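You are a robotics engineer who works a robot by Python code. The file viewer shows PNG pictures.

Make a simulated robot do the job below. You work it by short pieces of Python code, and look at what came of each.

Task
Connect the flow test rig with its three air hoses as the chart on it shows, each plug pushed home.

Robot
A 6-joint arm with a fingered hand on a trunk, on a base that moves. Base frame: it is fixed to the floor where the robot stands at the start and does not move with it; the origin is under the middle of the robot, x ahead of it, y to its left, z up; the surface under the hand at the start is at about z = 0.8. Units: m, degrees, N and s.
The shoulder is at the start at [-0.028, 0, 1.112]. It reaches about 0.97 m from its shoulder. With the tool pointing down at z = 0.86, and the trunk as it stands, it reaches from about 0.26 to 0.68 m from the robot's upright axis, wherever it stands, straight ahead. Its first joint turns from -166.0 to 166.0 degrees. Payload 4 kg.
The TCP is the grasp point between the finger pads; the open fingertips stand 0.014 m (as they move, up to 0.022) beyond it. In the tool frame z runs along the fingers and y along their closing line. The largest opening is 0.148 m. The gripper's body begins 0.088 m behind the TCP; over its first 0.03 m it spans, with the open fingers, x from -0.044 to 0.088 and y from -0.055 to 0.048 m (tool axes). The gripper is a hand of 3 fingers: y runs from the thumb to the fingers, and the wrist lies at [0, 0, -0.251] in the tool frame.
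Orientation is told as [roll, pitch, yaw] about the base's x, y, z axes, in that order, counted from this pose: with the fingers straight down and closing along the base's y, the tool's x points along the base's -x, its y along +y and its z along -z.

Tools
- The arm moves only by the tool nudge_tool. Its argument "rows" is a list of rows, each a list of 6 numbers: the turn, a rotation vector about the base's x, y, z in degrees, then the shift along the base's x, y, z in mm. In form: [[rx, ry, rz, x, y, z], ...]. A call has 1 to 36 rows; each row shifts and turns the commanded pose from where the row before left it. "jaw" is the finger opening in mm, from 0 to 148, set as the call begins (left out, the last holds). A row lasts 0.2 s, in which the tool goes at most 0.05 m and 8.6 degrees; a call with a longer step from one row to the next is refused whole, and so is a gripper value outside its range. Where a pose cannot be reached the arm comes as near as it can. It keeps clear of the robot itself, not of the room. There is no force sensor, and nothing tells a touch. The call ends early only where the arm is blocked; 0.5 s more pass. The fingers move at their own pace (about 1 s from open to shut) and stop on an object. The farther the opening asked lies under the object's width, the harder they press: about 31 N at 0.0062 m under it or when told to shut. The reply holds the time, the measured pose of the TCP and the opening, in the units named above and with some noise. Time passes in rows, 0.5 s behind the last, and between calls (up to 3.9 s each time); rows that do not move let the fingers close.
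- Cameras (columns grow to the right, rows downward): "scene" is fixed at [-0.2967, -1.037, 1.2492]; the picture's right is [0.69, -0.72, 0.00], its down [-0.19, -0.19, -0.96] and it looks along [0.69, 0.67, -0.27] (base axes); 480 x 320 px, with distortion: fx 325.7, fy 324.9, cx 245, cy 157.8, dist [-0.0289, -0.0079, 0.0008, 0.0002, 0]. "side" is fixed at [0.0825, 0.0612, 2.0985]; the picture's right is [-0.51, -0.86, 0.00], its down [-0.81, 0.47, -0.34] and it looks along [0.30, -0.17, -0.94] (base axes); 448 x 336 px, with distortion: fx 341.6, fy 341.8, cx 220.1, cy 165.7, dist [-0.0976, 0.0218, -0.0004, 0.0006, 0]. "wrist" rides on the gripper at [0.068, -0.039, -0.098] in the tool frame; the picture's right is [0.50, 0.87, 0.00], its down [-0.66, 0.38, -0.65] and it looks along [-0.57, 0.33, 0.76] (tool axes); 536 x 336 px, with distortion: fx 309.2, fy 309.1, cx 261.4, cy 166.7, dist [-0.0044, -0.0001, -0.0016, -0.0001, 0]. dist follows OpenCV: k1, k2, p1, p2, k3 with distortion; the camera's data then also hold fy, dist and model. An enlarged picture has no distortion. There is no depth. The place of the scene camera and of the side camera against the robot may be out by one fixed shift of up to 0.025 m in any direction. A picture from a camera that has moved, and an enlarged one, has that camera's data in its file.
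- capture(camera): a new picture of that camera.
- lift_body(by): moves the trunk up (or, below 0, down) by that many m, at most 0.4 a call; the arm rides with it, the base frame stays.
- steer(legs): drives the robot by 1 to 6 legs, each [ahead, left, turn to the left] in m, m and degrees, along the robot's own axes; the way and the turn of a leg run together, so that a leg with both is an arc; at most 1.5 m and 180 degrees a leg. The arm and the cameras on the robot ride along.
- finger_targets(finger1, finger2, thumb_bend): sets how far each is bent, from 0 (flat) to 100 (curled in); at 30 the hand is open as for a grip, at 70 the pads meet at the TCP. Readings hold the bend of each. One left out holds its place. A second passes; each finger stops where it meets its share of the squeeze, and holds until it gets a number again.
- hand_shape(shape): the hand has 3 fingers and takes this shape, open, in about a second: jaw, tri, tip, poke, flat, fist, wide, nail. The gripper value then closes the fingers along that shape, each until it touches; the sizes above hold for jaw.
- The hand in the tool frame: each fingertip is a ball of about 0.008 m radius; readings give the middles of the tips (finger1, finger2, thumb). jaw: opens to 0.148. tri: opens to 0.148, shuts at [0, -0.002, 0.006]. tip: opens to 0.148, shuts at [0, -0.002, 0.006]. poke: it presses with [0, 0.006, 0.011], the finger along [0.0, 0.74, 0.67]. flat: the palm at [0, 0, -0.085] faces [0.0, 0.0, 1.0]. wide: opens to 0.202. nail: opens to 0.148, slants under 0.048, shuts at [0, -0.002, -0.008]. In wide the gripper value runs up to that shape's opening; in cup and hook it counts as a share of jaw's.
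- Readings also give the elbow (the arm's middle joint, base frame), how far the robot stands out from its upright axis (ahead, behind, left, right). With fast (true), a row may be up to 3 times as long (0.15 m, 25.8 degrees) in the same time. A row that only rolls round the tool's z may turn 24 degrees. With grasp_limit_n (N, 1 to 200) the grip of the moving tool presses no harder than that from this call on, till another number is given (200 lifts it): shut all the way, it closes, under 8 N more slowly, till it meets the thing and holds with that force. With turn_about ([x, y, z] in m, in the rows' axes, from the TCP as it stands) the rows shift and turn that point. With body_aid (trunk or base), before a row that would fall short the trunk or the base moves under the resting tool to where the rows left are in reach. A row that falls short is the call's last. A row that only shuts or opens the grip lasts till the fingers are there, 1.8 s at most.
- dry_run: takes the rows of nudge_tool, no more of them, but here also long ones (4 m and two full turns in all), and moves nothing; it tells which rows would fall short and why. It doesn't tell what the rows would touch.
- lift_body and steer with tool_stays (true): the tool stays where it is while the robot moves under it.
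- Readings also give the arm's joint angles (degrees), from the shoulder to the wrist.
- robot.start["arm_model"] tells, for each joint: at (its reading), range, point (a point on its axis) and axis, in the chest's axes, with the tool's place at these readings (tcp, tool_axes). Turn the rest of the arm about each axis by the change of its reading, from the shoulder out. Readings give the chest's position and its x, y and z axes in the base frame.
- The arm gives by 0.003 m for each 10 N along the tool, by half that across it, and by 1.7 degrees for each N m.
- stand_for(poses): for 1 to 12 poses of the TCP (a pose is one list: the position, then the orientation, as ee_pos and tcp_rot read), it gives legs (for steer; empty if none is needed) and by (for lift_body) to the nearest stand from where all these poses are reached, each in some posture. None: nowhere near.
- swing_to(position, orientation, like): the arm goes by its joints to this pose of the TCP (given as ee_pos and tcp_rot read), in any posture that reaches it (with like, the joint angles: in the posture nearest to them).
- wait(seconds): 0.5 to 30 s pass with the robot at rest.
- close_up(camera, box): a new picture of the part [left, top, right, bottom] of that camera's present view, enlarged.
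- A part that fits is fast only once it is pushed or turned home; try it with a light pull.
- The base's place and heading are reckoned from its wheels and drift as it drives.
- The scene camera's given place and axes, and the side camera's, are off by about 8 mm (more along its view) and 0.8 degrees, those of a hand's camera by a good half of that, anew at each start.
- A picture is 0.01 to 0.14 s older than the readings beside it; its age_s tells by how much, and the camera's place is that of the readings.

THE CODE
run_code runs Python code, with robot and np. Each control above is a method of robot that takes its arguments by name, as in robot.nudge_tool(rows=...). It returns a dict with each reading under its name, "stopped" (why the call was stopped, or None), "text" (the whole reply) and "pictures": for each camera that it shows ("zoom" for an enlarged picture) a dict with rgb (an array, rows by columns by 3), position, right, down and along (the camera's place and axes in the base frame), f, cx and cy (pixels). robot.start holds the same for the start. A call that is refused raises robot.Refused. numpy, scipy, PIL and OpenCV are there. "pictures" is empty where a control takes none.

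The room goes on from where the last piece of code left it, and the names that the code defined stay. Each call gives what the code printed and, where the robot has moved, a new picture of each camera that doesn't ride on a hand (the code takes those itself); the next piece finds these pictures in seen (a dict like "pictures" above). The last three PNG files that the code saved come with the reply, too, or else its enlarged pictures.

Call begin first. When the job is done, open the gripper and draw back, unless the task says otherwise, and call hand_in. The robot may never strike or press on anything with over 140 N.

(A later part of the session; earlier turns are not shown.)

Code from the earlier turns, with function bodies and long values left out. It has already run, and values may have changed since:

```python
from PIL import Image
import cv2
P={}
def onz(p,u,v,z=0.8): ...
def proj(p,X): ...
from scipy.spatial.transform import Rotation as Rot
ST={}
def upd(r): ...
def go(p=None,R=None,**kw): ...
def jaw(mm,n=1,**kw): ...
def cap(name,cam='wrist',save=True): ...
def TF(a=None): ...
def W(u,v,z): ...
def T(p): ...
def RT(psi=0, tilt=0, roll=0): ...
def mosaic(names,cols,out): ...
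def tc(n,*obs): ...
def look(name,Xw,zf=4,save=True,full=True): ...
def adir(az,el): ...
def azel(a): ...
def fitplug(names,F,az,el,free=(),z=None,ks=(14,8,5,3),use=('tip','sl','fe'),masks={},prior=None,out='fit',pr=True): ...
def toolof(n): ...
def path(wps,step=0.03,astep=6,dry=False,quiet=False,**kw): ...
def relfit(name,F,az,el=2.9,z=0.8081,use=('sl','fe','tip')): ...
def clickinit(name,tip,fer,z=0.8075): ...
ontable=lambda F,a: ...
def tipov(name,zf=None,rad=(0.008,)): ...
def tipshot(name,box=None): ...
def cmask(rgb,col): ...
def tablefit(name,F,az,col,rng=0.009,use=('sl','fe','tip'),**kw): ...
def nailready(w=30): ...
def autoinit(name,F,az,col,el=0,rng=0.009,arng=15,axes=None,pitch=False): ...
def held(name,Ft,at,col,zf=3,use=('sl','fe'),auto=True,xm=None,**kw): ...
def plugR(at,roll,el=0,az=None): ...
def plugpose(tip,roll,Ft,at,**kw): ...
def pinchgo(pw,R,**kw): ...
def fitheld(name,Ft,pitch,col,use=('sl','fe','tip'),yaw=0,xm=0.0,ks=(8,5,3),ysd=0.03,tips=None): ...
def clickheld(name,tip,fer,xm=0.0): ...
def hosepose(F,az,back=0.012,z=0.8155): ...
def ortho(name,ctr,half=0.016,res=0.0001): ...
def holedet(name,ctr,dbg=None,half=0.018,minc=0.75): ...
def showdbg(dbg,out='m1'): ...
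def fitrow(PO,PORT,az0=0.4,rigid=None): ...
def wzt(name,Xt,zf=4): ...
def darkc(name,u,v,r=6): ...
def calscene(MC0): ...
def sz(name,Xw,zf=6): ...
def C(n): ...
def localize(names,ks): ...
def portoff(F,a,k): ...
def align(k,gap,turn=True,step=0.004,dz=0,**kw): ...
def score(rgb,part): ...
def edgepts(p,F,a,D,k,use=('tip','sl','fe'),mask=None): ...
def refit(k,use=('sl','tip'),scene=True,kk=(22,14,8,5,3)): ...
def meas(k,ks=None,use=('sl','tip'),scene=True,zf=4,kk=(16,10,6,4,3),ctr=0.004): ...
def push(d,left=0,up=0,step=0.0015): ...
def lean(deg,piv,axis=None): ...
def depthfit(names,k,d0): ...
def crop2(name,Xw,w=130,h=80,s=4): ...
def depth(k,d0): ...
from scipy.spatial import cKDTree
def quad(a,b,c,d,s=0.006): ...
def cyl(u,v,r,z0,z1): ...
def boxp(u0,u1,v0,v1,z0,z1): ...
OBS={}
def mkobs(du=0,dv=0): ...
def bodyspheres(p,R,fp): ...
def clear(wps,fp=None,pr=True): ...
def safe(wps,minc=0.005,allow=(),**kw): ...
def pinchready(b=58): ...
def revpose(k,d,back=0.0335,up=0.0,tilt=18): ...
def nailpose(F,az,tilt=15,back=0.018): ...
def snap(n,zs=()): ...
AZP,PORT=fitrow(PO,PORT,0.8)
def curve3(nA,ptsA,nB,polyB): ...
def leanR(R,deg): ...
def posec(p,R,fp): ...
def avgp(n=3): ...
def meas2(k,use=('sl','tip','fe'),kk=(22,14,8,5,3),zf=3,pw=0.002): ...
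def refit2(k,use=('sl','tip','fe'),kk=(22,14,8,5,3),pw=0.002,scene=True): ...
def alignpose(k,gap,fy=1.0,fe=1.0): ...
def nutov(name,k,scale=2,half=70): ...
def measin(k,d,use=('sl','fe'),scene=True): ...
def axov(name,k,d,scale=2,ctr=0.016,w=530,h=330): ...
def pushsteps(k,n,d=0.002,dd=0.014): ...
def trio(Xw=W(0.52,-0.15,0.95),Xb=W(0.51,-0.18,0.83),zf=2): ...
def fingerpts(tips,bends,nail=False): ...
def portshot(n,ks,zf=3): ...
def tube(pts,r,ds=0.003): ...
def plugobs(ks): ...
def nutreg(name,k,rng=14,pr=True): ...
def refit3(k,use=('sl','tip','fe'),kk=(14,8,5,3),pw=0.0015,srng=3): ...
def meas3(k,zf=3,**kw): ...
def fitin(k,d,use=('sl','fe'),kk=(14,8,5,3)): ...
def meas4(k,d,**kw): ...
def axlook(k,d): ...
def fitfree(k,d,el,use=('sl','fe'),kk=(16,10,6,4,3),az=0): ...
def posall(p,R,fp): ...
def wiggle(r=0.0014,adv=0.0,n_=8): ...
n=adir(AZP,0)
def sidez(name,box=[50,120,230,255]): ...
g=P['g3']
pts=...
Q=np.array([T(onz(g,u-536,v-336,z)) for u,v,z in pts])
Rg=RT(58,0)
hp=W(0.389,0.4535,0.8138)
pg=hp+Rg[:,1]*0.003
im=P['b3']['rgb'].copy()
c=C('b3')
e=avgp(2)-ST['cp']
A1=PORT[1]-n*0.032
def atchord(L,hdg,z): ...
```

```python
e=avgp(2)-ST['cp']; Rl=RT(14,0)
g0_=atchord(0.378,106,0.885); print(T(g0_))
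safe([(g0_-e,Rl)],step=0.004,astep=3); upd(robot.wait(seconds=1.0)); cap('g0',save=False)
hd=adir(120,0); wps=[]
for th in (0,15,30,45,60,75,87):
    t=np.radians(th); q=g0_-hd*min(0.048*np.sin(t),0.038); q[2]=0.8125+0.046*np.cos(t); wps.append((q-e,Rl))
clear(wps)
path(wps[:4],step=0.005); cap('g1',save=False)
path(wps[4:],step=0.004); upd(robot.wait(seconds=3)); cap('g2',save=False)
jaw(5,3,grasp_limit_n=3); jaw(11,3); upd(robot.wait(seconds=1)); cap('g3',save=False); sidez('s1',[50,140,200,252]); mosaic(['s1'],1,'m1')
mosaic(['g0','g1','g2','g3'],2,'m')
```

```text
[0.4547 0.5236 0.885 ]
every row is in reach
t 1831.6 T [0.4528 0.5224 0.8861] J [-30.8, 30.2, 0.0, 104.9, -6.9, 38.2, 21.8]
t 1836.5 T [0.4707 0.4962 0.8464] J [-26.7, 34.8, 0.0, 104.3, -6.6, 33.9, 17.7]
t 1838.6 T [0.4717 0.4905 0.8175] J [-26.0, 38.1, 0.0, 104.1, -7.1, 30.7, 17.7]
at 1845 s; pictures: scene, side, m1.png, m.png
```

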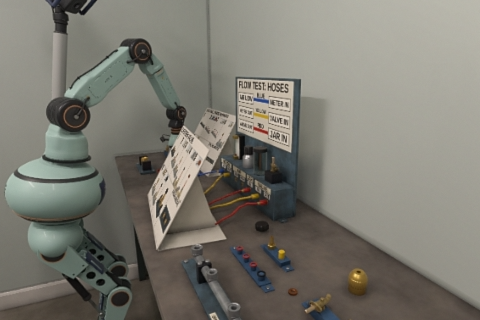

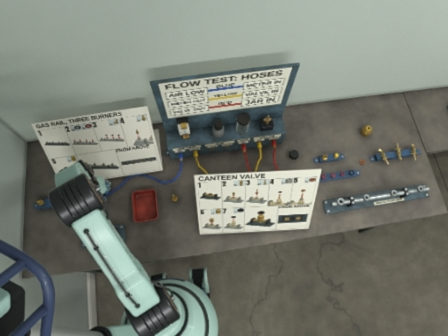

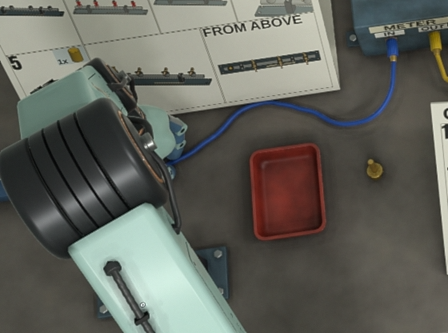

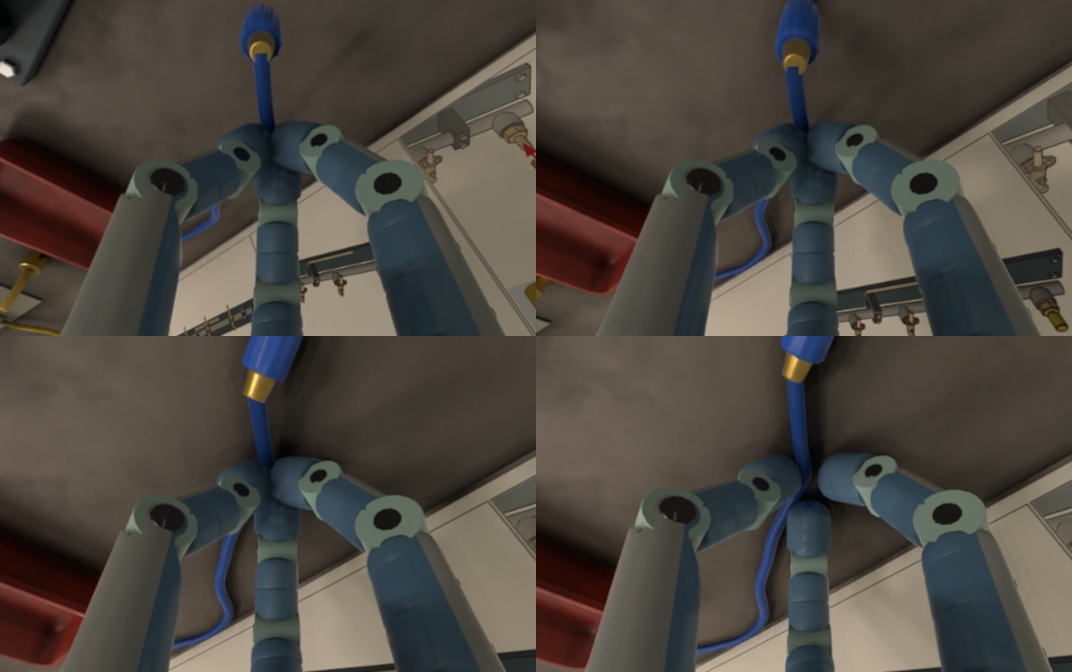

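```python
for i,w_ in enumerate((20,32,48,66)):
    jaw(w_,4); upd(robot.wait(seconds=0.5)); cap('g%d'%i,save=False)
mosaic(['g0','g1','g2','g3'],2,'m'); print(ST['r']['fingertips']); sidez('s1',[50,140,200,252]); mosaic(['s1'],1,'m1')
```

```text
[[0.0353, 0.0197, 0.006], [-0.0352, 0.0204, 0.0057], [0.0005, -0.0412, 0.0063]]
at 1852 s; pictures: scene, side, m.png, m1.png
```

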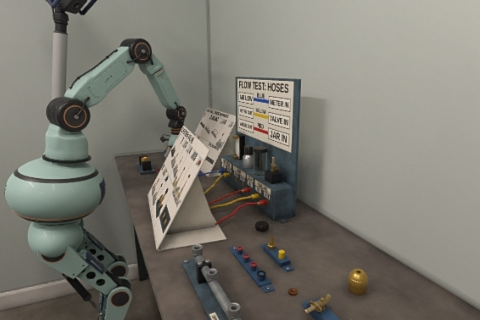

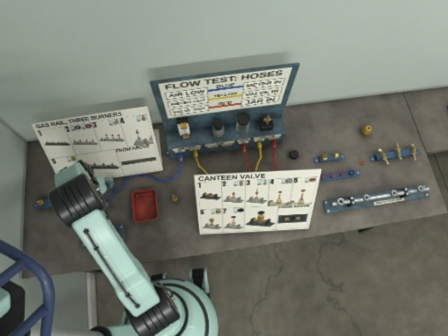

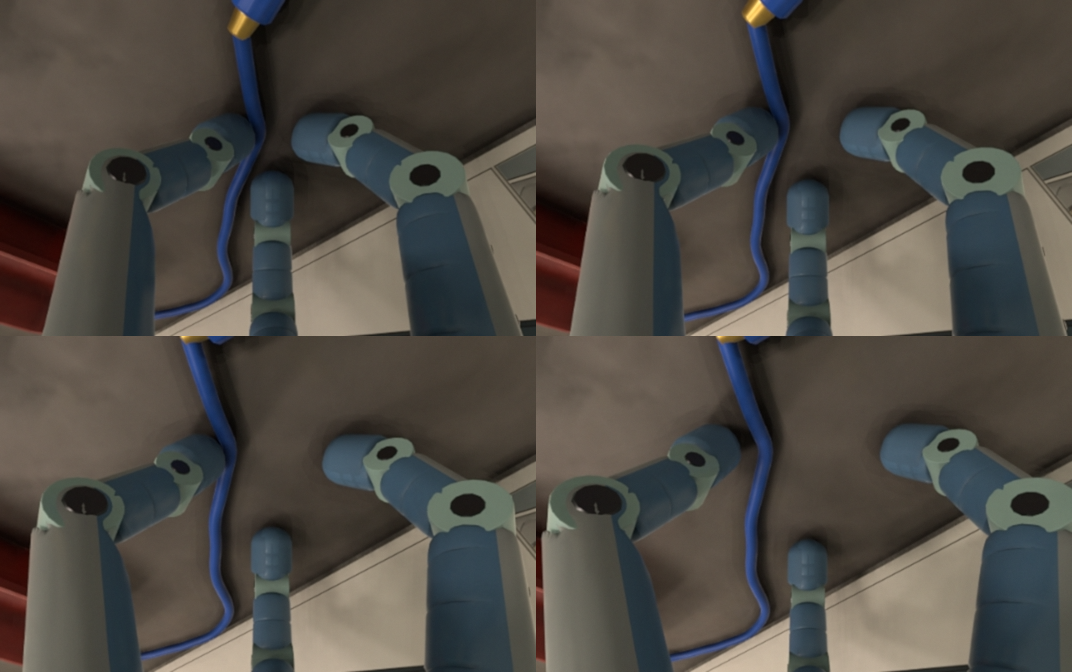

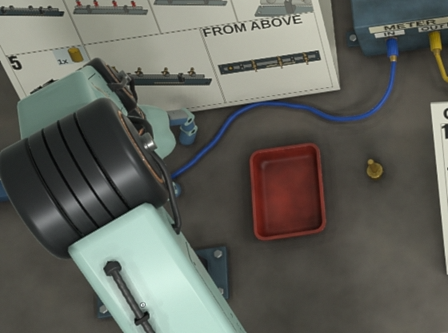

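```python
go(ST['cp']+[0,0,0.05],None,step=0.008); jaw(40,2)
safe([(W(0.43,0.56,0.875),RT(14,0))],step=0.015); upd(robot.wait(seconds=0.5)); cap('b3',save=False); Image.fromarray(P['b3']['rgb']).resize((1072,672),Image.LANCZOS).save('m.png')
```

```text
t 1854.0 T [0.4712 0.4914 0.8666] J [-26.4, 32.2, 0.0, 104.8, -6.2, 35.9, 17.0]
every row is in reach
t 1856.7 T [0.4338 0.5577 0.8745] J [-35.4, 32.0, 0.0, 104.4, -8.0, 37.2, 27.3]
at 1857 s; pictures: scene, side, m.png
```

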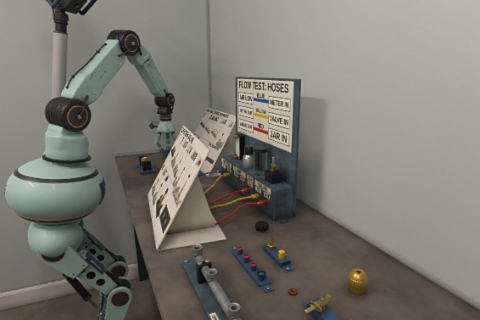

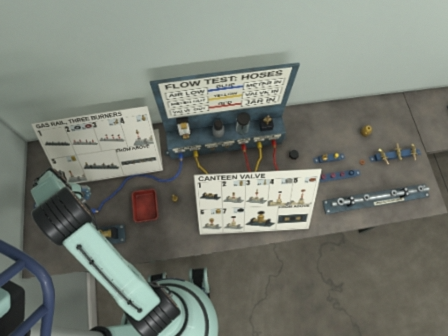

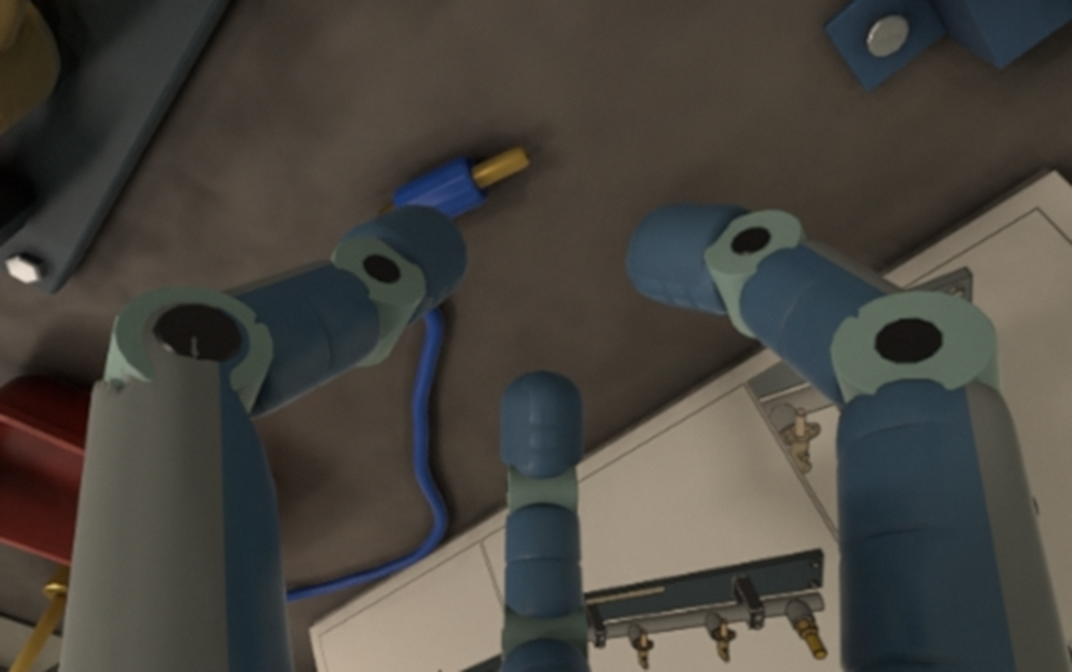

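```python
jaw(5,2,grasp_limit_n=10)
safe([(W(0.445,0.53,0.85),RT(40,0))],step=0.012); upd(robot.wait(seconds=0.5)); cap('b3',save=False); Image.fromarray(P['b3']['rgb']).resize((1072,672),Image.LANCZOS).save('m.png'); print(ST['r']['fingertips'])
```

```text
every row is in reach
t 1861.3 T [0.4469 0.5274 0.85  ] J [-31.3, 34.0, 0.0, 105.7, -8.0, 33.5, -2.4]
[[0.0087, 0.0049, 0.0061], [-0.0095, 0.0049, 0.0066], [-0.0002, -0.0109, 0.0057]]
at 1862 s; pictures: scene, side, m.png
```

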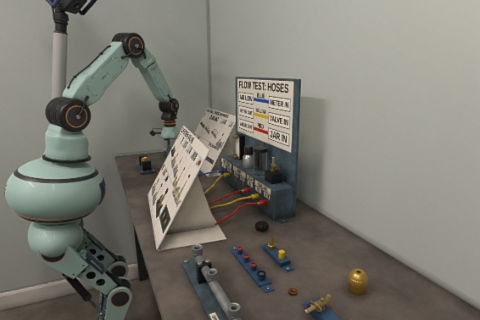

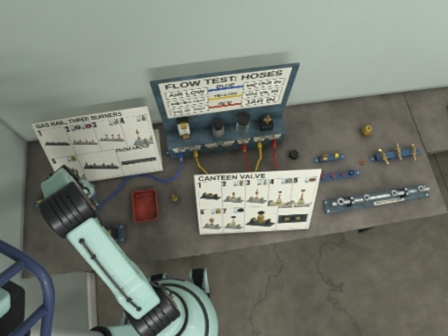

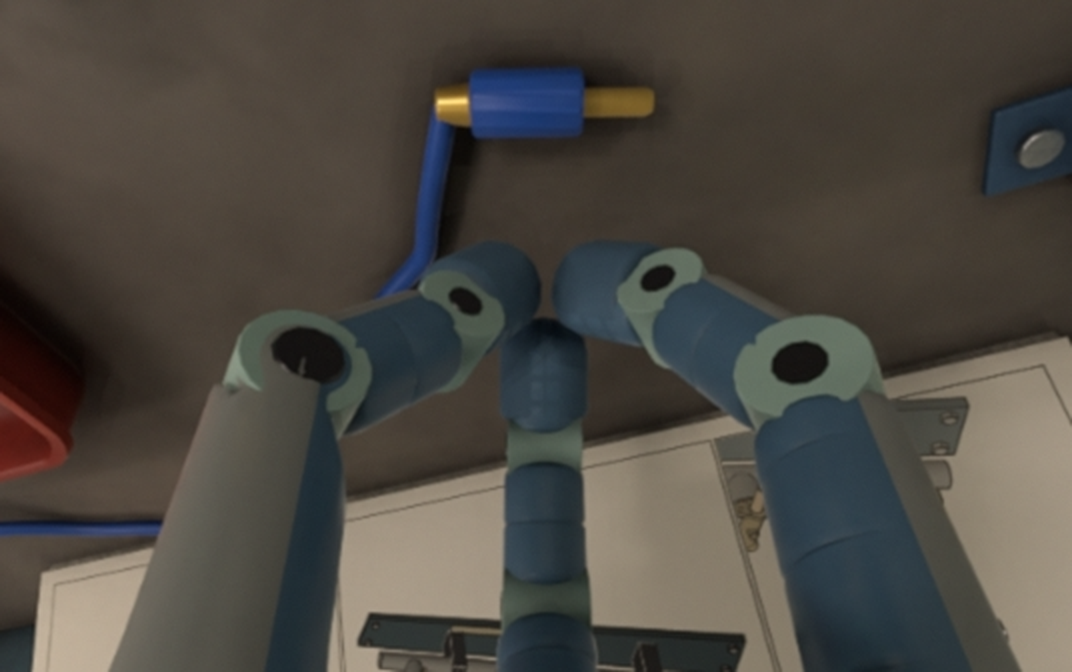

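```python
c=C('b3'); piv=onz(c,437/2,104/2,0.8075); tp_=onz(c,653/2,101/2,0.8075); kn=onz(c,425/2,255/2,0.8035); k2=onz(c,385/2,295/2,0.8035)
az0=azel(tp_-piv)[0]; az1=azel(piv-kn)[0]; print(T(piv),T(tp_),T(kn),T(k2),az0,az1,np.linalg.norm(tp_-piv))
e=avgp(2)-ST['cp']; print(T(e))
def pusher(az,off=0.0205,z=0.8165):
    q=piv+adir(az,0)*0.024-adir(az+90,0)*off; q[2]=z; return q-e,RT(az-30,0)
s0=pusher(az0,0.025); w=[(s0[0]+[0,0,0.02],s0[1]),s0]+[pusher(az) for az in np.linspace(az0,az1,12)]
clear(w); path(w,dry=True)
path(w[:2],step=0.005); cap('g0',save=False)
path(w[2:7],step=0.003,astep=4); cap('g1',save=False)
path(w[7:11],step=0.003,astep=4); cap('g2',save=False)
mosaic(['g0','g1','g2'],2,'m')
```

```text
[0.4075 0.5133 0.8075] [0.4233 0.5599 0.8075] [0.446  0.4911 0.8035] [0.4548 0.4739 0.8035] 71.22646294854299 150.09173078599738 0.04915581019868193
[ 0.002  -0.0027  0.    ]
clearance mm {'valve': (5, 'finger')}
every row is in reach
t 1864.9 T [0.438  0.5276 0.8178] J [-31.6, 37.2, 0.0, 106.9, -9.1, 29.3, -1.7]
t 1867.3 T [0.4259 0.5412 0.8171] J [-33.8, 37.0, 0.0, 108.0, -10.0, 28.4, -27.8]
t 1869.2 T [0.4085 0.5461 0.8176] J [-35.3, 36.2, 0.0, 110.3, -10.9, 26.9, -54.0]
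at 1869 s; pictures: scene, side, m.png
```

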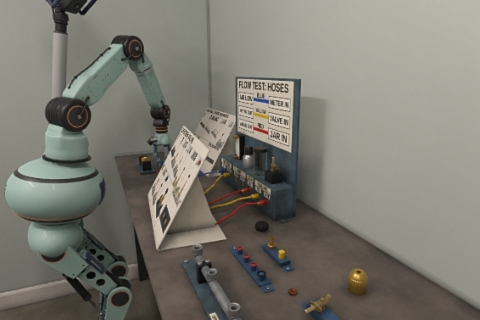

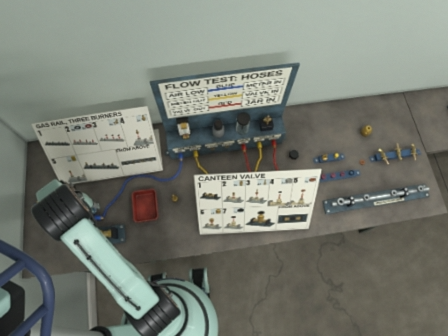

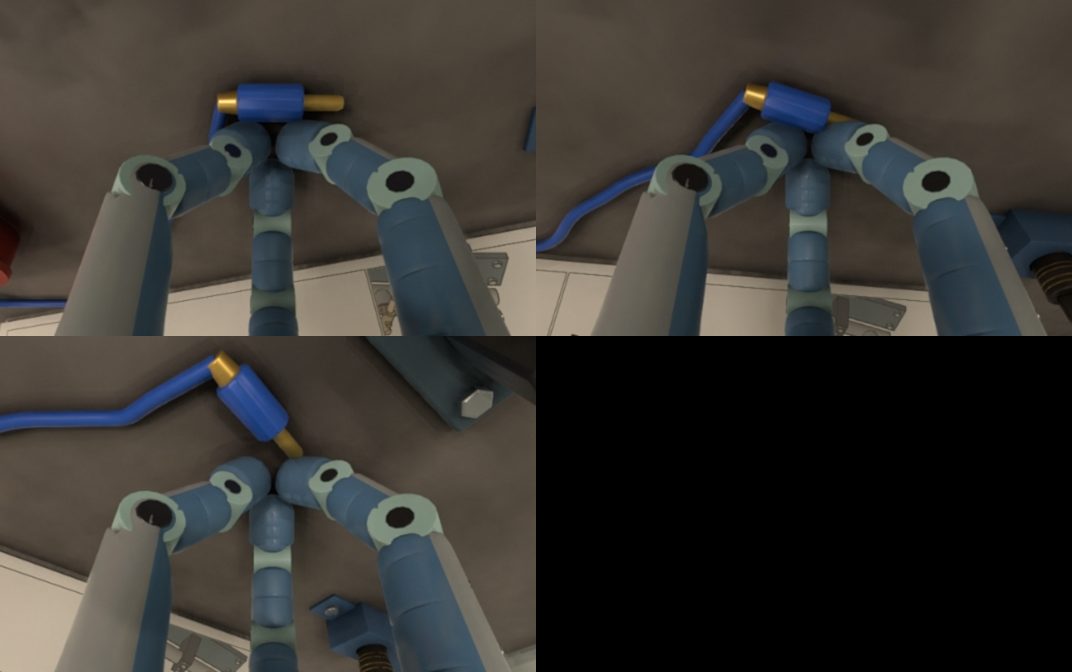

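```python
go(ST['cp']+W(0.002,0.003,0.0),None,step=0.002); go(ST['cp']+[0,0,0.035],None,step=0.006)
safe([(W(0.43,0.515,0.85),RT(50,0))],step=0.012); upd(robot.wait(seconds=1.5)); cap('b3',save=False); Image.fromarray(P['b3']['rgb']).resize((1072,672),Image.LANCZOS).save('m.png')
```

```text
t 1870.1 T [0.4108 0.5471 0.8186] J [-35.5, 36.3, 0.0, 109.7, -10.7, 27.5, -53.8]
t 1871.7 T [0.4108 0.5479 0.852 ] J [-35.8, 32.0, 0.0, 110.3, -9.7, 31.1, -54.7]
every row is in reach
t 1874.0 T [0.4332 0.5112 0.8508] J [-30.5, 31.9, 0.0, 110.2, -8.3, 31.0, -12.5]
at 1876 s; pictures: scene, side, m.png
```

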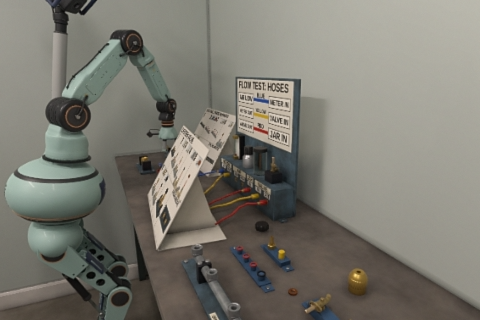

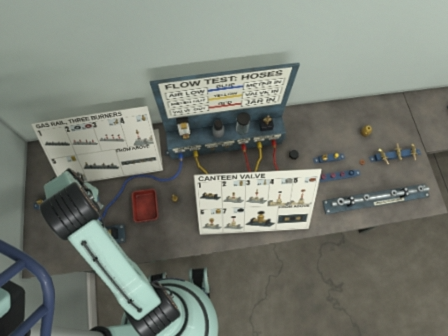

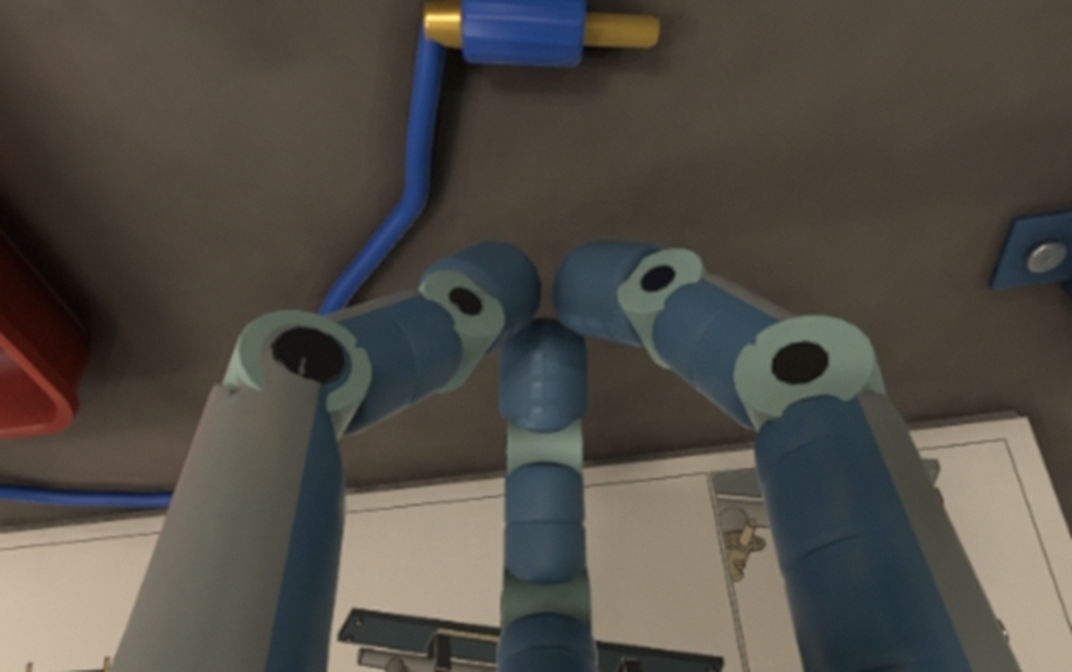

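```python
c=C('b3'); piv=onz(c,427/2,22/2,0.8075); tp_=onz(c,657/2,31/2,0.8075); kn=onz(c,415/2,200/2,0.8035); st=onz(c,432/2,50/2,0.8045)
az0=azel(tp_-piv)[0]; az1=azel(st-kn)[0]; print(T(piv),T(tp_),T(kn),az0,az1,azel(piv-kn)[0])
def leaned(psi,deg):
    R=RT(psi,0); a=-R[:,0]; return Rot.from_rotvec(np.cross(a,[0,0,1.])*np.radians(deg)).as_matrix()@R
jaw(15,2,grasp_limit_n=200)
Rg=leaned(az1+90-360,7); hp=piv-adir(az1,0)*0.014; hp[2]=0.8085; pg=hp-Rg@np.array([0,-0.003,0.006]); print(T(pg),T(Rg[:,2]))
w=[(W(0.43,0.50,0.885),RT(0,0)),(W(0.42,0.495,0.885),RT(-60,0)),(pg+[0,0,0.06],Rg)]
safe(w,step=0.012,astep=8); upd(robot.wait(seconds=0.5)); cap('v0',save=False)
safe([(pg+[0,0,0.03],Rg)],step=0.008); upd(robot.wait(seconds=0.5)); cap('v1',save=False); clear([(pg,Rg)])
mosaic(['v0','v1'],1,'m')
```

```text
[0.3801 0.4934 0.8075] [0.3902 0.5417 0.8075] [0.4226 0.4776 0.8035] 78.14221569733789 157.7802024971449 159.647118468613
[0.3926 0.4851 0.8145] [-0.1128  0.0461 -0.9925]
clearance mm {'valve': (16, 'finger')}
every row is in reach
t 1881.1 T [0.3961 0.4822 0.8779] J [-26.8, 26.1, 0.0, 115.9, 2.4, 35.2, 137.3]
clearance mm {'valve': (2, 'finger')}
Traceback (most recent call last):
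  File "code331", line 9, in <module>
    safe([(pg+[0,0,0.03],Rg)],step=0.008); upd(robot.wait(seconds=0.5)); cap('v1',save=False); clear([(pg,Rg)])
    ~~~~^^^^^^^^^^^^^^^^^^^^^^^^^^^^^^^^^
  File "code91", line 58, in safe
    if bad: raise RuntimeError('too near: %s'%bad)
            ^^^^^^^^^^^^^^^^^^^^^^^^^^^^^^^^^^^^^^
RuntimeError: too near: {'valve': (np.float64(0.0017975525322508155), 'finger')}
at 1882 s; pictures: scene, side
```

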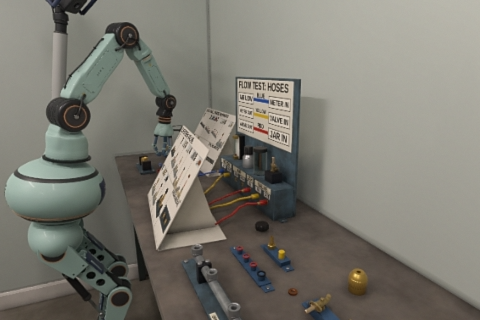

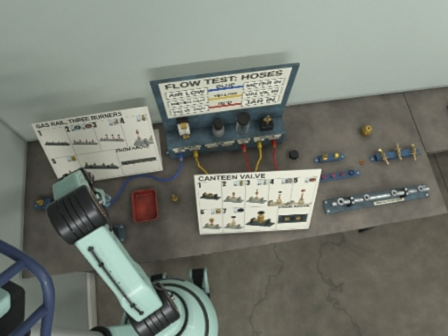

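```python
p_keep=ST['cp'].copy()
safe([(ST['cp']+W(0.01,-0.045,0.01),None)],step=0.012); upd(robot.wait(seconds=0.5)); cap('v1',save=False)
mosaic(['v0','v1'],1,'m0'); Image.open('m0.png').resize((804,1008),Image.LANCZOS).save('m.png'); import os; os.remove('m0.png')
```

```text
clearance mm {'valve': (21, 'finger')}
every row is in reach
t 1882.7 T [0.4053 0.4375 0.8847] J [-20.9, 23.8, 0.0, 117.5, 3.0, 36.0, 130.7]
at 1883 s; pictures: scene, side, m.png
```

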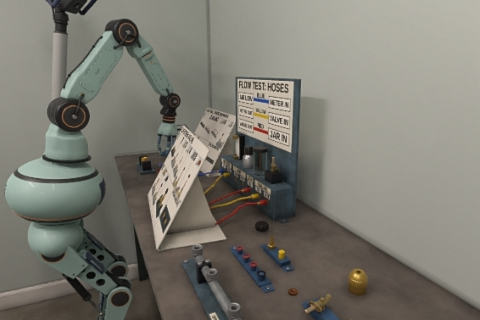

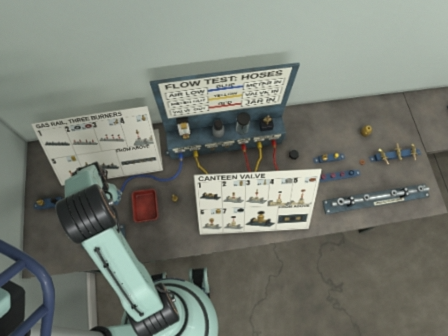

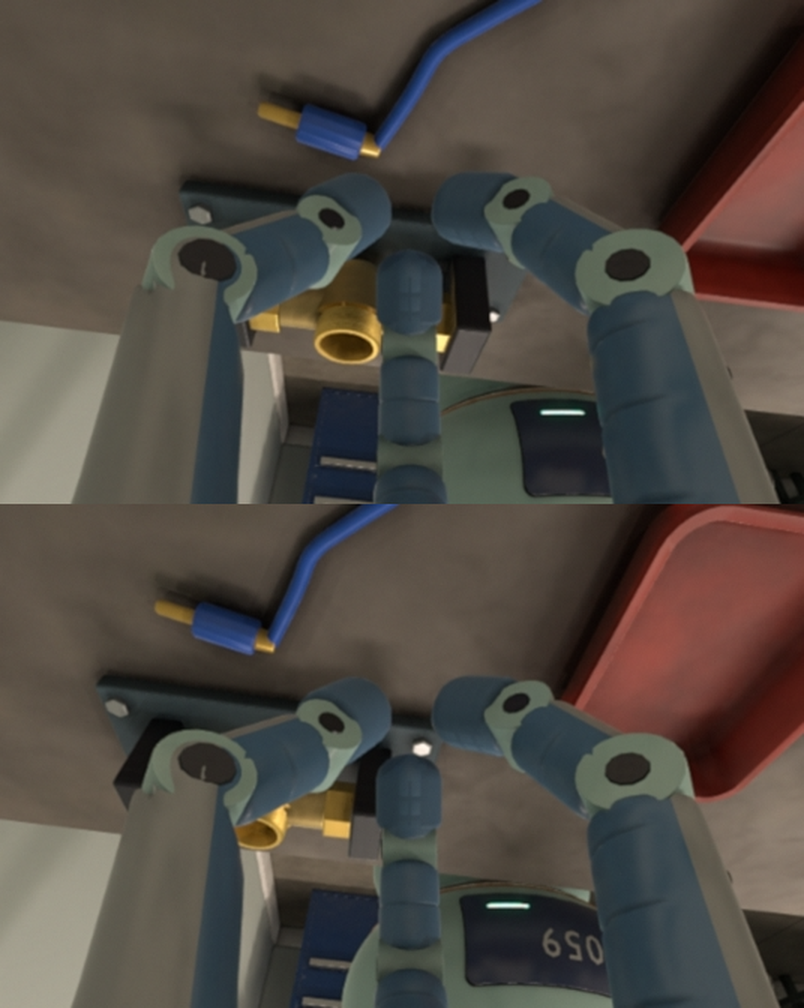

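```python
k_=1/1.5
a_=tc('riser right rim',('v0',380*k_,343*k_),('v1',286*k_,(828-504)*k_))
b_=tc('riser far rim',('v0',348*k_,364*k_),('v1',256*k_,(850-504)*k_))
c_=tc('block near top left',('v0',456*k_,329*k_),('v1',355*k_,(816-504)*k_))
d_=tc('block far top left',('v0',443*k_,368*k_),('v1',350*k_,(855-504)*k_))
p_=tc('pivot',('v0',380*k_,152*k_),('v1',274*k_,(648-504)*k_))
```

```text
riser right rim [0.3007 0.4828 0.8496] [0.0003, 0.0003]
riser far rim [0.2897 0.4964 0.857 ] [0.0007, 0.0007]
block near top left [0.3156 0.45   0.847 ] [0.0007, 0.0007]
block far top left [0.2869 0.4499 0.8513] [0.0008, 0.0008]
pivot [0.3761 0.4948 0.8071] [0.001, 0.001]
at 1883 s; pictures: none, as the robot has not moved
```

```python
OBS['valve']=cKDTree(np.vstack([boxp(0.275,0.346,0.41,0.58,0.8,0.807),boxp(0.285,0.335,0.430,0.453,0.8,0.852),boxp(0.285,0.335,0.543,0.566,0.8,0.852),boxp(0.29,0.325,0.45,0.55,0.8,0.846),cyl(0.306,0.498,0.018,0.8,0.86)])@TF().T)
safe([(p_keep,None),(pg+[0,0,0.028],Rg)],step=0.01); upd(robot.wait(seconds=0.5)); clear([(pg,Rg)])
e=avgp(2)-ST['cp']; print(T(e))
look('h0',piv,2.5,save=False); im=P['h0']['rgb'].copy(); c=C('h0')
for q in [pg+Rg@np.array(t) for t in ST['r']['fingertips']]+[hp*[1,1,0]+[0,0,0.806],piv]:
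    u,v=proj(c,q); cv2.circle(im,(int(u),int(v)),4,(0,255,0),1)
P['x']={'rgb':im}; mosaic(['h0_f','x'],2,'m')
```

```text
clearance mm {'valve': (22, 'finger')}
every row is in reach
t 1885.3 T [0.3951 0.4803 0.8432] J [-26.5, 30.3, 0.0, 115.9, 2.7, 31.0, 136.3]
clearance mm {'valve': (8, 'finger')}
[ 0.0025 -0.0048  0.001 ]
at 1887 s; pictures: scene, side, m.png
```

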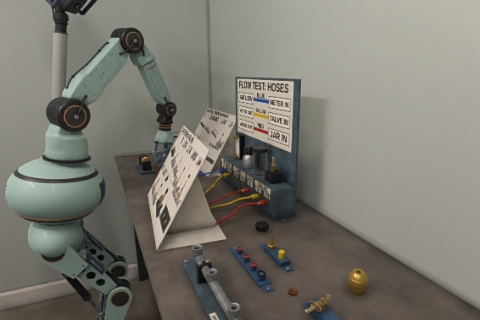

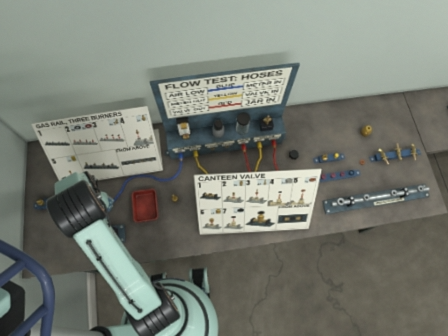

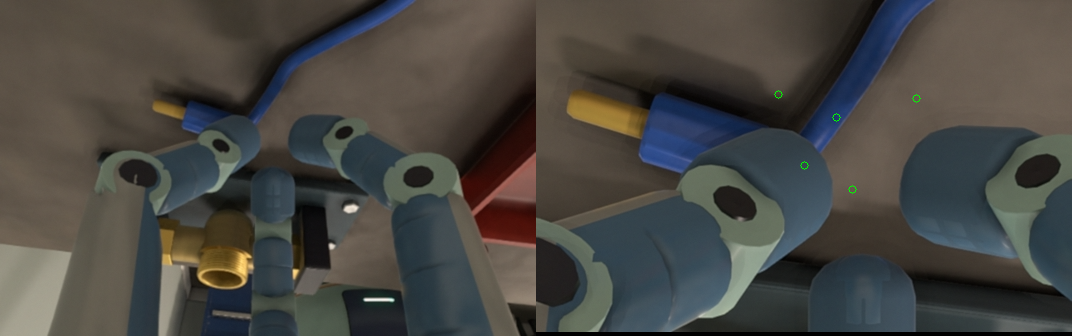

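```python
F0,azp=clickinit('h0',(34,103),(268,165)); print(T(F0),azp)
F,a,_=fitplug(['h0'],F0,azp,0,use=('sl','tip'),prior=lambda F,a:ontable(F,a)+[a[2]/0.01],ks=(10,6,4,3),out='m1')
piv2=F-a*0.032; print(T(piv2),T(piv))
hp=piv2-adir(az1,0)*0.0145; hp[2]=0.8088; pg=hp-Rg@np.array([0,-0.003,0.006]); print(T(pg))
go(pg-e+[0,0,0.014],Rg,step=0.005); e=avgp(2)-ST['cp']; go(pg-e,Rg,step=0.003); print(T(avgp(2)-pg))
wzt('g0',[-0.012,-0.01,0.008],2.5); mosaic(['g0_f','g0'],2,'m')
```

```text
[0.3852 0.5261 0.8075] 81.44924400773083
F [0.3848 0.5273 0.8074] az,el [78.37  0.2 ] med 0.17 {}
[0.3784 0.496  0.8073] [0.3801 0.4934 0.8075]
[0.3913 0.4874 0.8148]
t 1887.9 T [0.3914 0.4891 0.828 ] J [-27.5, 32.5, 0.0, 115.6, 2.7, 29.2, 137.3]
t 1890.1 T [0.3916 0.4861 0.815 ] J [-27.1, 34.0, 0.0, 115.6, 2.8, 27.5, 136.9]
[ 0.0003 -0.0014  0.0002]
at 1891 s; pictures: scene, side, m1.png, m.png
```

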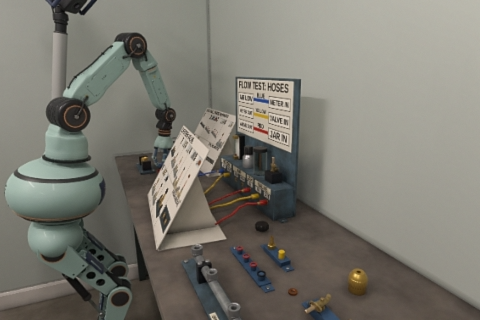

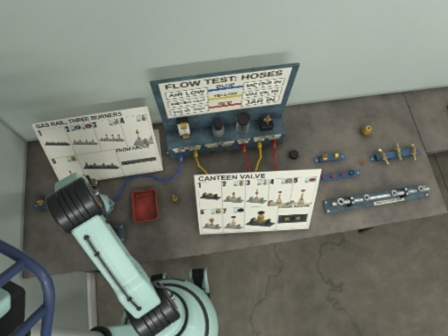

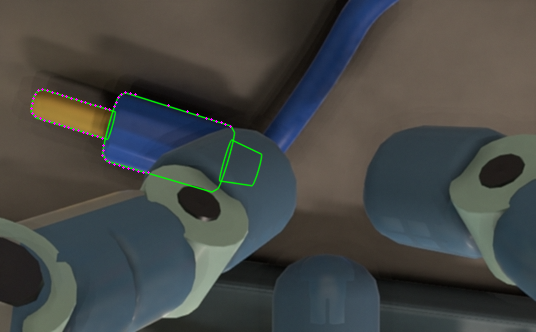

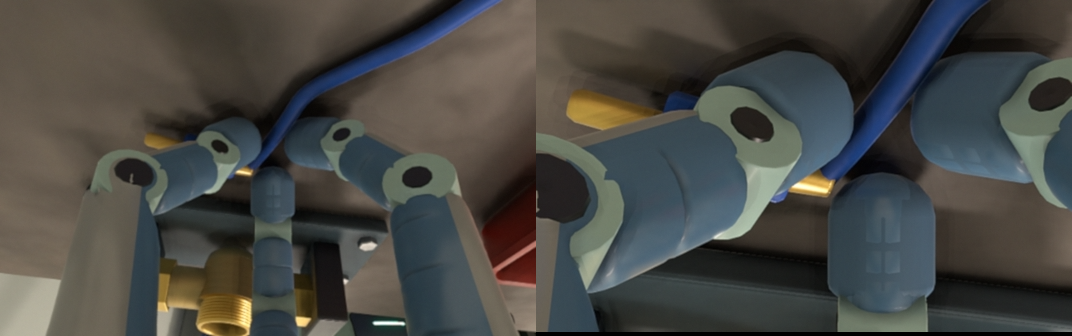

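```python
go(ST['cp']+adir(az1,0)*0.002+W(0,0.0005,0),None,step=0.001)
jaw(1.5,4,grasp_limit_n=20); upd(robot.wait(seconds=0.5)); print(ST['r']['fingertips'],ST['r']['gripper_width'],ST['r']['bend'])
wzt('g0',[-0.012,-0.01,0.008],2.5)
go(ST['cp']+W(0.004,0.0,0.025),None,step=0.005); wzt('g1',[-0.012,-0.01,0.015],2.5)
go(ST['cp']+W(0.012,0.0,0.04),None,step=0.006); upd(robot.wait(seconds=1)); wzt('g2',[-0.012,-0.01,0.02],2.5); sz('g3',ST['p'],6)
mosaic(['g0','g1','g2','g3'],2,'m'); print(ST['r']['fingertips'],ST['r']['gripper_width'],ST['r']['bend'])
```

```text
t 1891.9 T [0.3899 0.4865 0.8161] J [-27.3, 33.8, 0.0, 116.0, 2.6, 27.3, 137.2]
[[0.009, 0.0026, 0.0059], [0.0009, 0.0069, 0.0034], [-0.0005, -0.0079, 0.0074]] 0.0 [70.0, 72.0, 70.0]
t 1895.7 T [0.3941 0.4867 0.8406] J [-27.1, 30.8, 0.0, 115.6, 2.7, 30.8, 137.1]
t 1897.4 T [0.4051 0.4888 0.8787] J [-27.1, 26.8, 0.0, 113.5, 2.3, 36.9, 137.6]
[[0.009, 0.0026, 0.0059], [0.0009, 0.0069, 0.0034], [-0.0005, -0.0079, 0.0074]] 0.0 [70.0, 72.0, 70.0]
at 1899 s; pictures: scene, side, m.png
```

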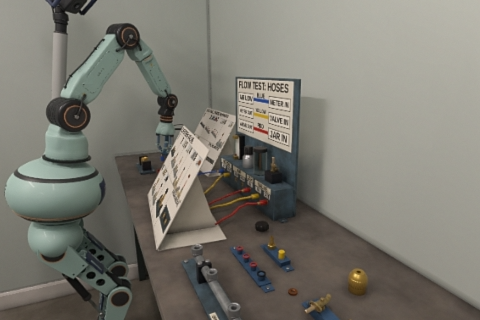

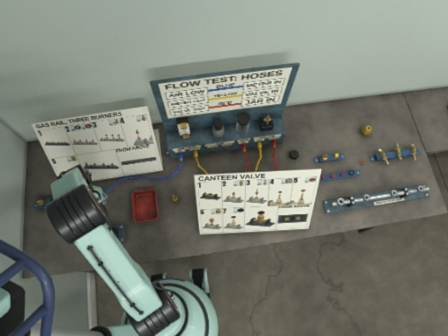

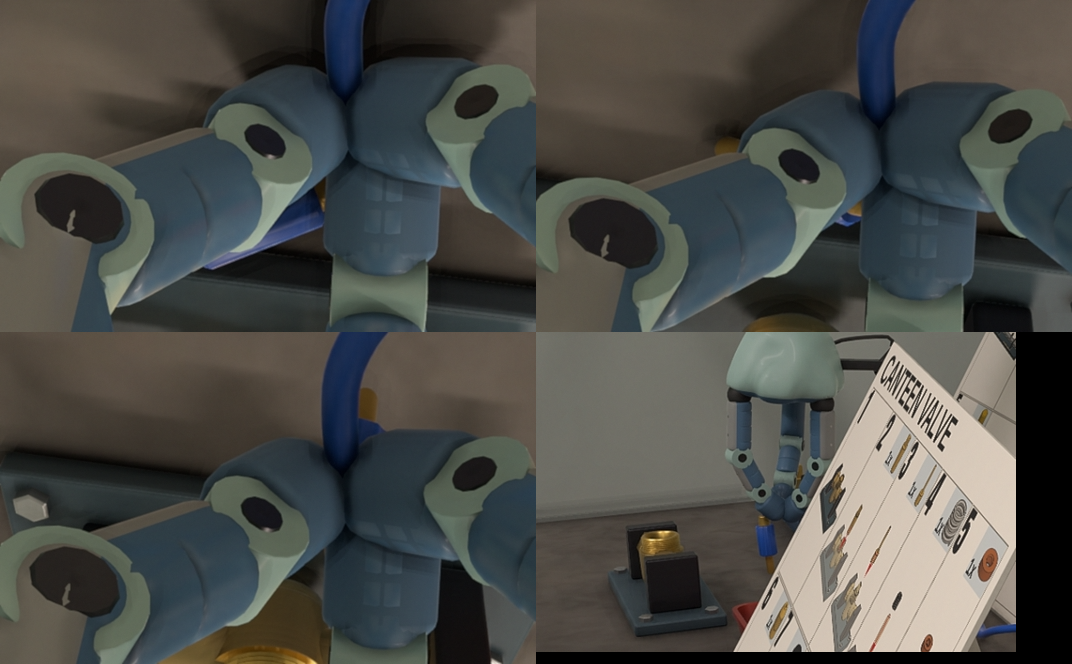

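```python
e=avgp(2)-ST['cp']; print(T(e)); hd=adir(153,0); Rl=RT(-122,0); pv=W(0.412,0.506,0); Tip=pv+hd*0.046
wps=[]
q=Tip-hd*0.011; q[2]=0.878; wps.append((q-e,Rl))
for th in (0,15,30,45,60,75,87):
    t=np.radians(th); q=Tip-hd*(0.011+0.047*np.sin(t)); q[2]=0.8128+0.046*np.cos(t); wps.append((q-e,Rl))
clear(wps); path(wps,dry=True)
path(wps[:1],step=0.005,astep=3); upd(robot.wait(seconds=1.5)); sz('g0',ST['p']-[0,0,0.03],6)
path(wps[1:5],step=0.005); sz('g1',ST['p']-[0,0,0.02],6)
path(wps[5:],step=0.004); upd(robot.wait(seconds=0.5)); wzt('g2',[-0.025,0,0.008],2.5); print(T(avgp(2)))
mosaic(['g0','g1','g2_f','g2'],2,'m'); print(ST['r']['fingertips'])
```

```text
[ 0.0023 -0.003  -0.001 ]
clearance mm {'valve': (18, 'finger')}
every row is in reach
t 1903.5 T [0.3826 0.5214 0.8805] J [-35.3, 25.1, 0.0, 117.7, -9.1, 30.7, 164.8]
t 1908.7 T [0.4107 0.5069 0.8462] J [-31.3, 30.6, 0.0, 114.4, -8.7, 28.2, 160.5]
t 1911.1 T [0.4227 0.5012 0.8165] J [-29.6, 35.0, 0.0, 112.5, -9.0, 25.6, 159.3]
[0.4226 0.5009 0.8164]
[[0.009, 0.0026, 0.0059], [0.0019, 0.007, 0.0033], [-0.0005, -0.0079, 0.0074]]
at 1913 s; pictures: scene, side, m.png
```

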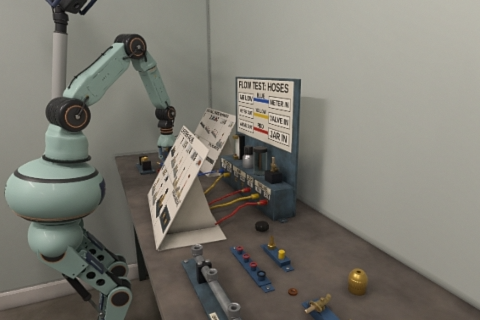

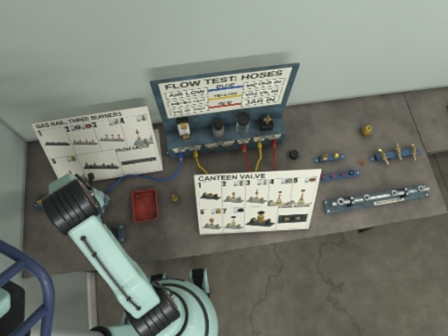

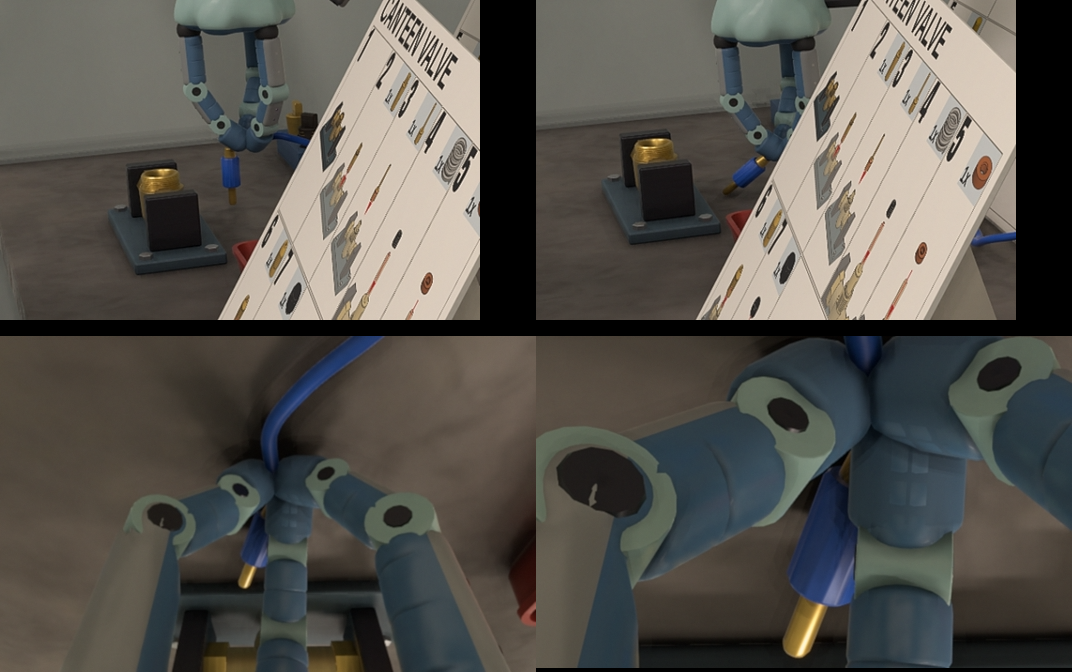

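```python
go(ST['cp']+[0,0,-0.0015],None,step=0.001)
jaw(5,3,grasp_limit_n=3); wzt('g0',[-0.025,0,0.008],2.5); jaw(10,3); wzt('g1',[-0.025,0,0.008],2.5); jaw(15,3); upd(robot.wait(seconds=0.5)); wzt('h0',[-0.025,0,0.008],2.5)
mosaic(['g0','g1','h0_f','h0'],2,'m'); print(ST['r']['fingertips'],T(avgp(2)))
```

```text
t 1913.3 T [0.4236 0.5006 0.8166] J [-29.5, 35.1, 0.0, 112.5, -9.1, 25.4, 159.3]
[[0.0131, 0.0083, 0.0057], [-0.0136, 0.0087, 0.006], [0.0, -0.0152, 0.0062]] [0.4238 0.5004 0.8143]
at 1919 s; pictures: scene, side, m.png
```

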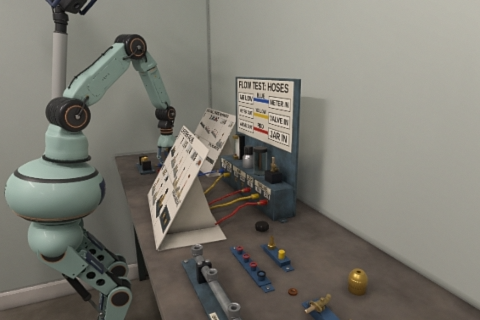

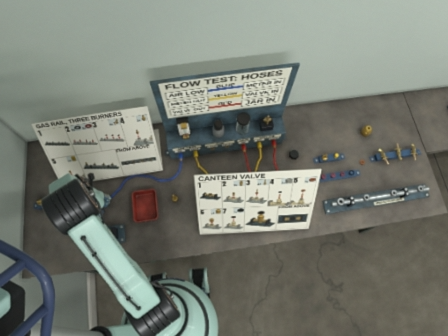

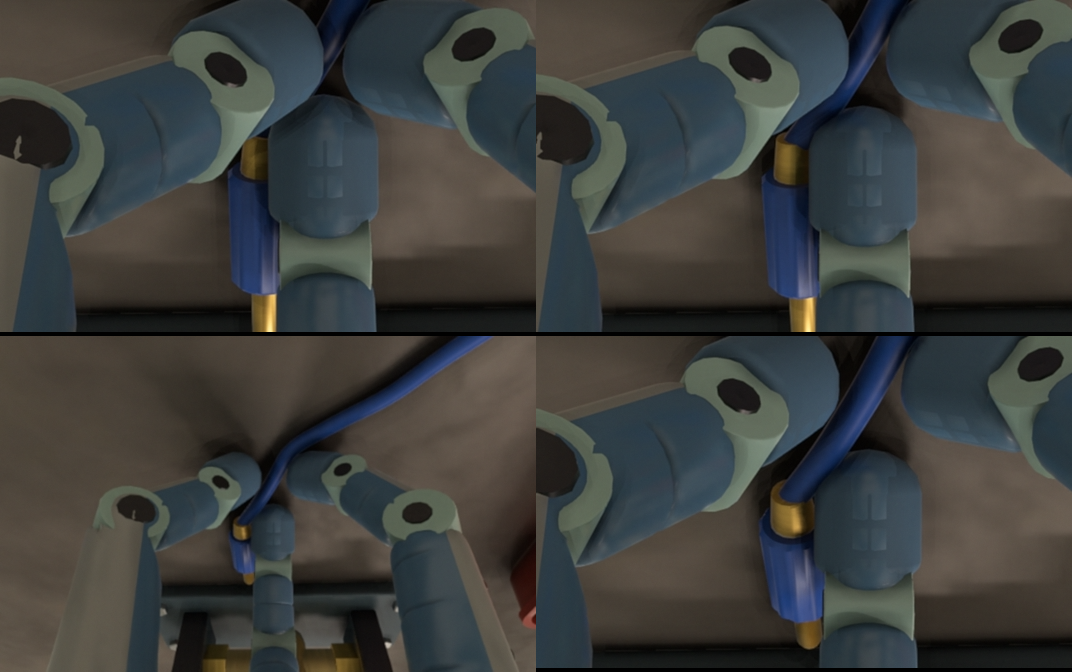

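```python
F0,azp=clickinit('h0',(808-536,640-336),(792-536,492-336)); print(T(F0),azp)
F,a,_=fitplug(['h0'],F0,azp,0,use=('sl','tip','fe'),prior=lambda F,a:ontable(F,a)+[a[2]/0.01],ks=(10,6,4,3),out='m1')
tp,tR=toolof('h0'); piv=F-a*0.032; print('pivot',T(piv),'tip',T(F+a*0.016),'in tool',(tR.T@(piv-tp)*1000).round(1))
c=C('h0_f'); print([T(onz(c,u,v-336,0.804))[:2].round(4).tolist() for u,v in [(262,497),(278,465),(295,445),(350,415),(420,375),(480,340)]], 'plate',T(onz(c,200,588-336,0.803)),T(onz(c,380,590-336,0.803)))
```

```text
[0.371  0.5154 0.8075] -179.64943615951435
F [0.3705 0.5152 0.8073] az,el [-178.44   -0.17] med 0.19 {}
pivot [0.4025 0.5161 0.8074] tip [0.3545 0.5148 0.8073] in tool [-25.1  -3.    8.2]
[[0.4156, 0.5057], [0.4331, 0.4984], [0.4427, 0.4916], [0.455, 0.4714], [0.4691, 0.4497], [0.4797, 0.4338]] plate [0.341  0.5469 0.803 ] [0.3372 0.4341 0.803 ]
at 1919 s; pictures: m1.png
```

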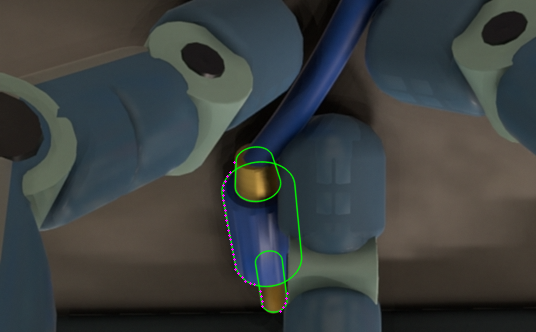

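```python
jaw(19,3)
e=avgp(2)-ST['cp']
p_,R_=hosepose(F,azel(a)[0]-2,back=0.012,z=0.8146); print(T(p_)); clear([(p_,R_)])
go(p_-e,R_,step=0.002,astep=3); e=avgp(2)-ST['cp']; print(T(ST['p']-p_))
wzt('h0',[-0.025,0,0.008],2.5); mosaic(['h0_f','h0'],2,'m')
```

```text
[0.4145 0.5129 0.8146]
t 1923.3 T [0.4138 0.5131 0.8168] J [-31.6, 35.0, 0.0, 113.1, -10.3, 25.2, 130.9]
[-0.0003 -0.0001  0.0024]
at 1924 s; pictures: scene, side, m.png
```

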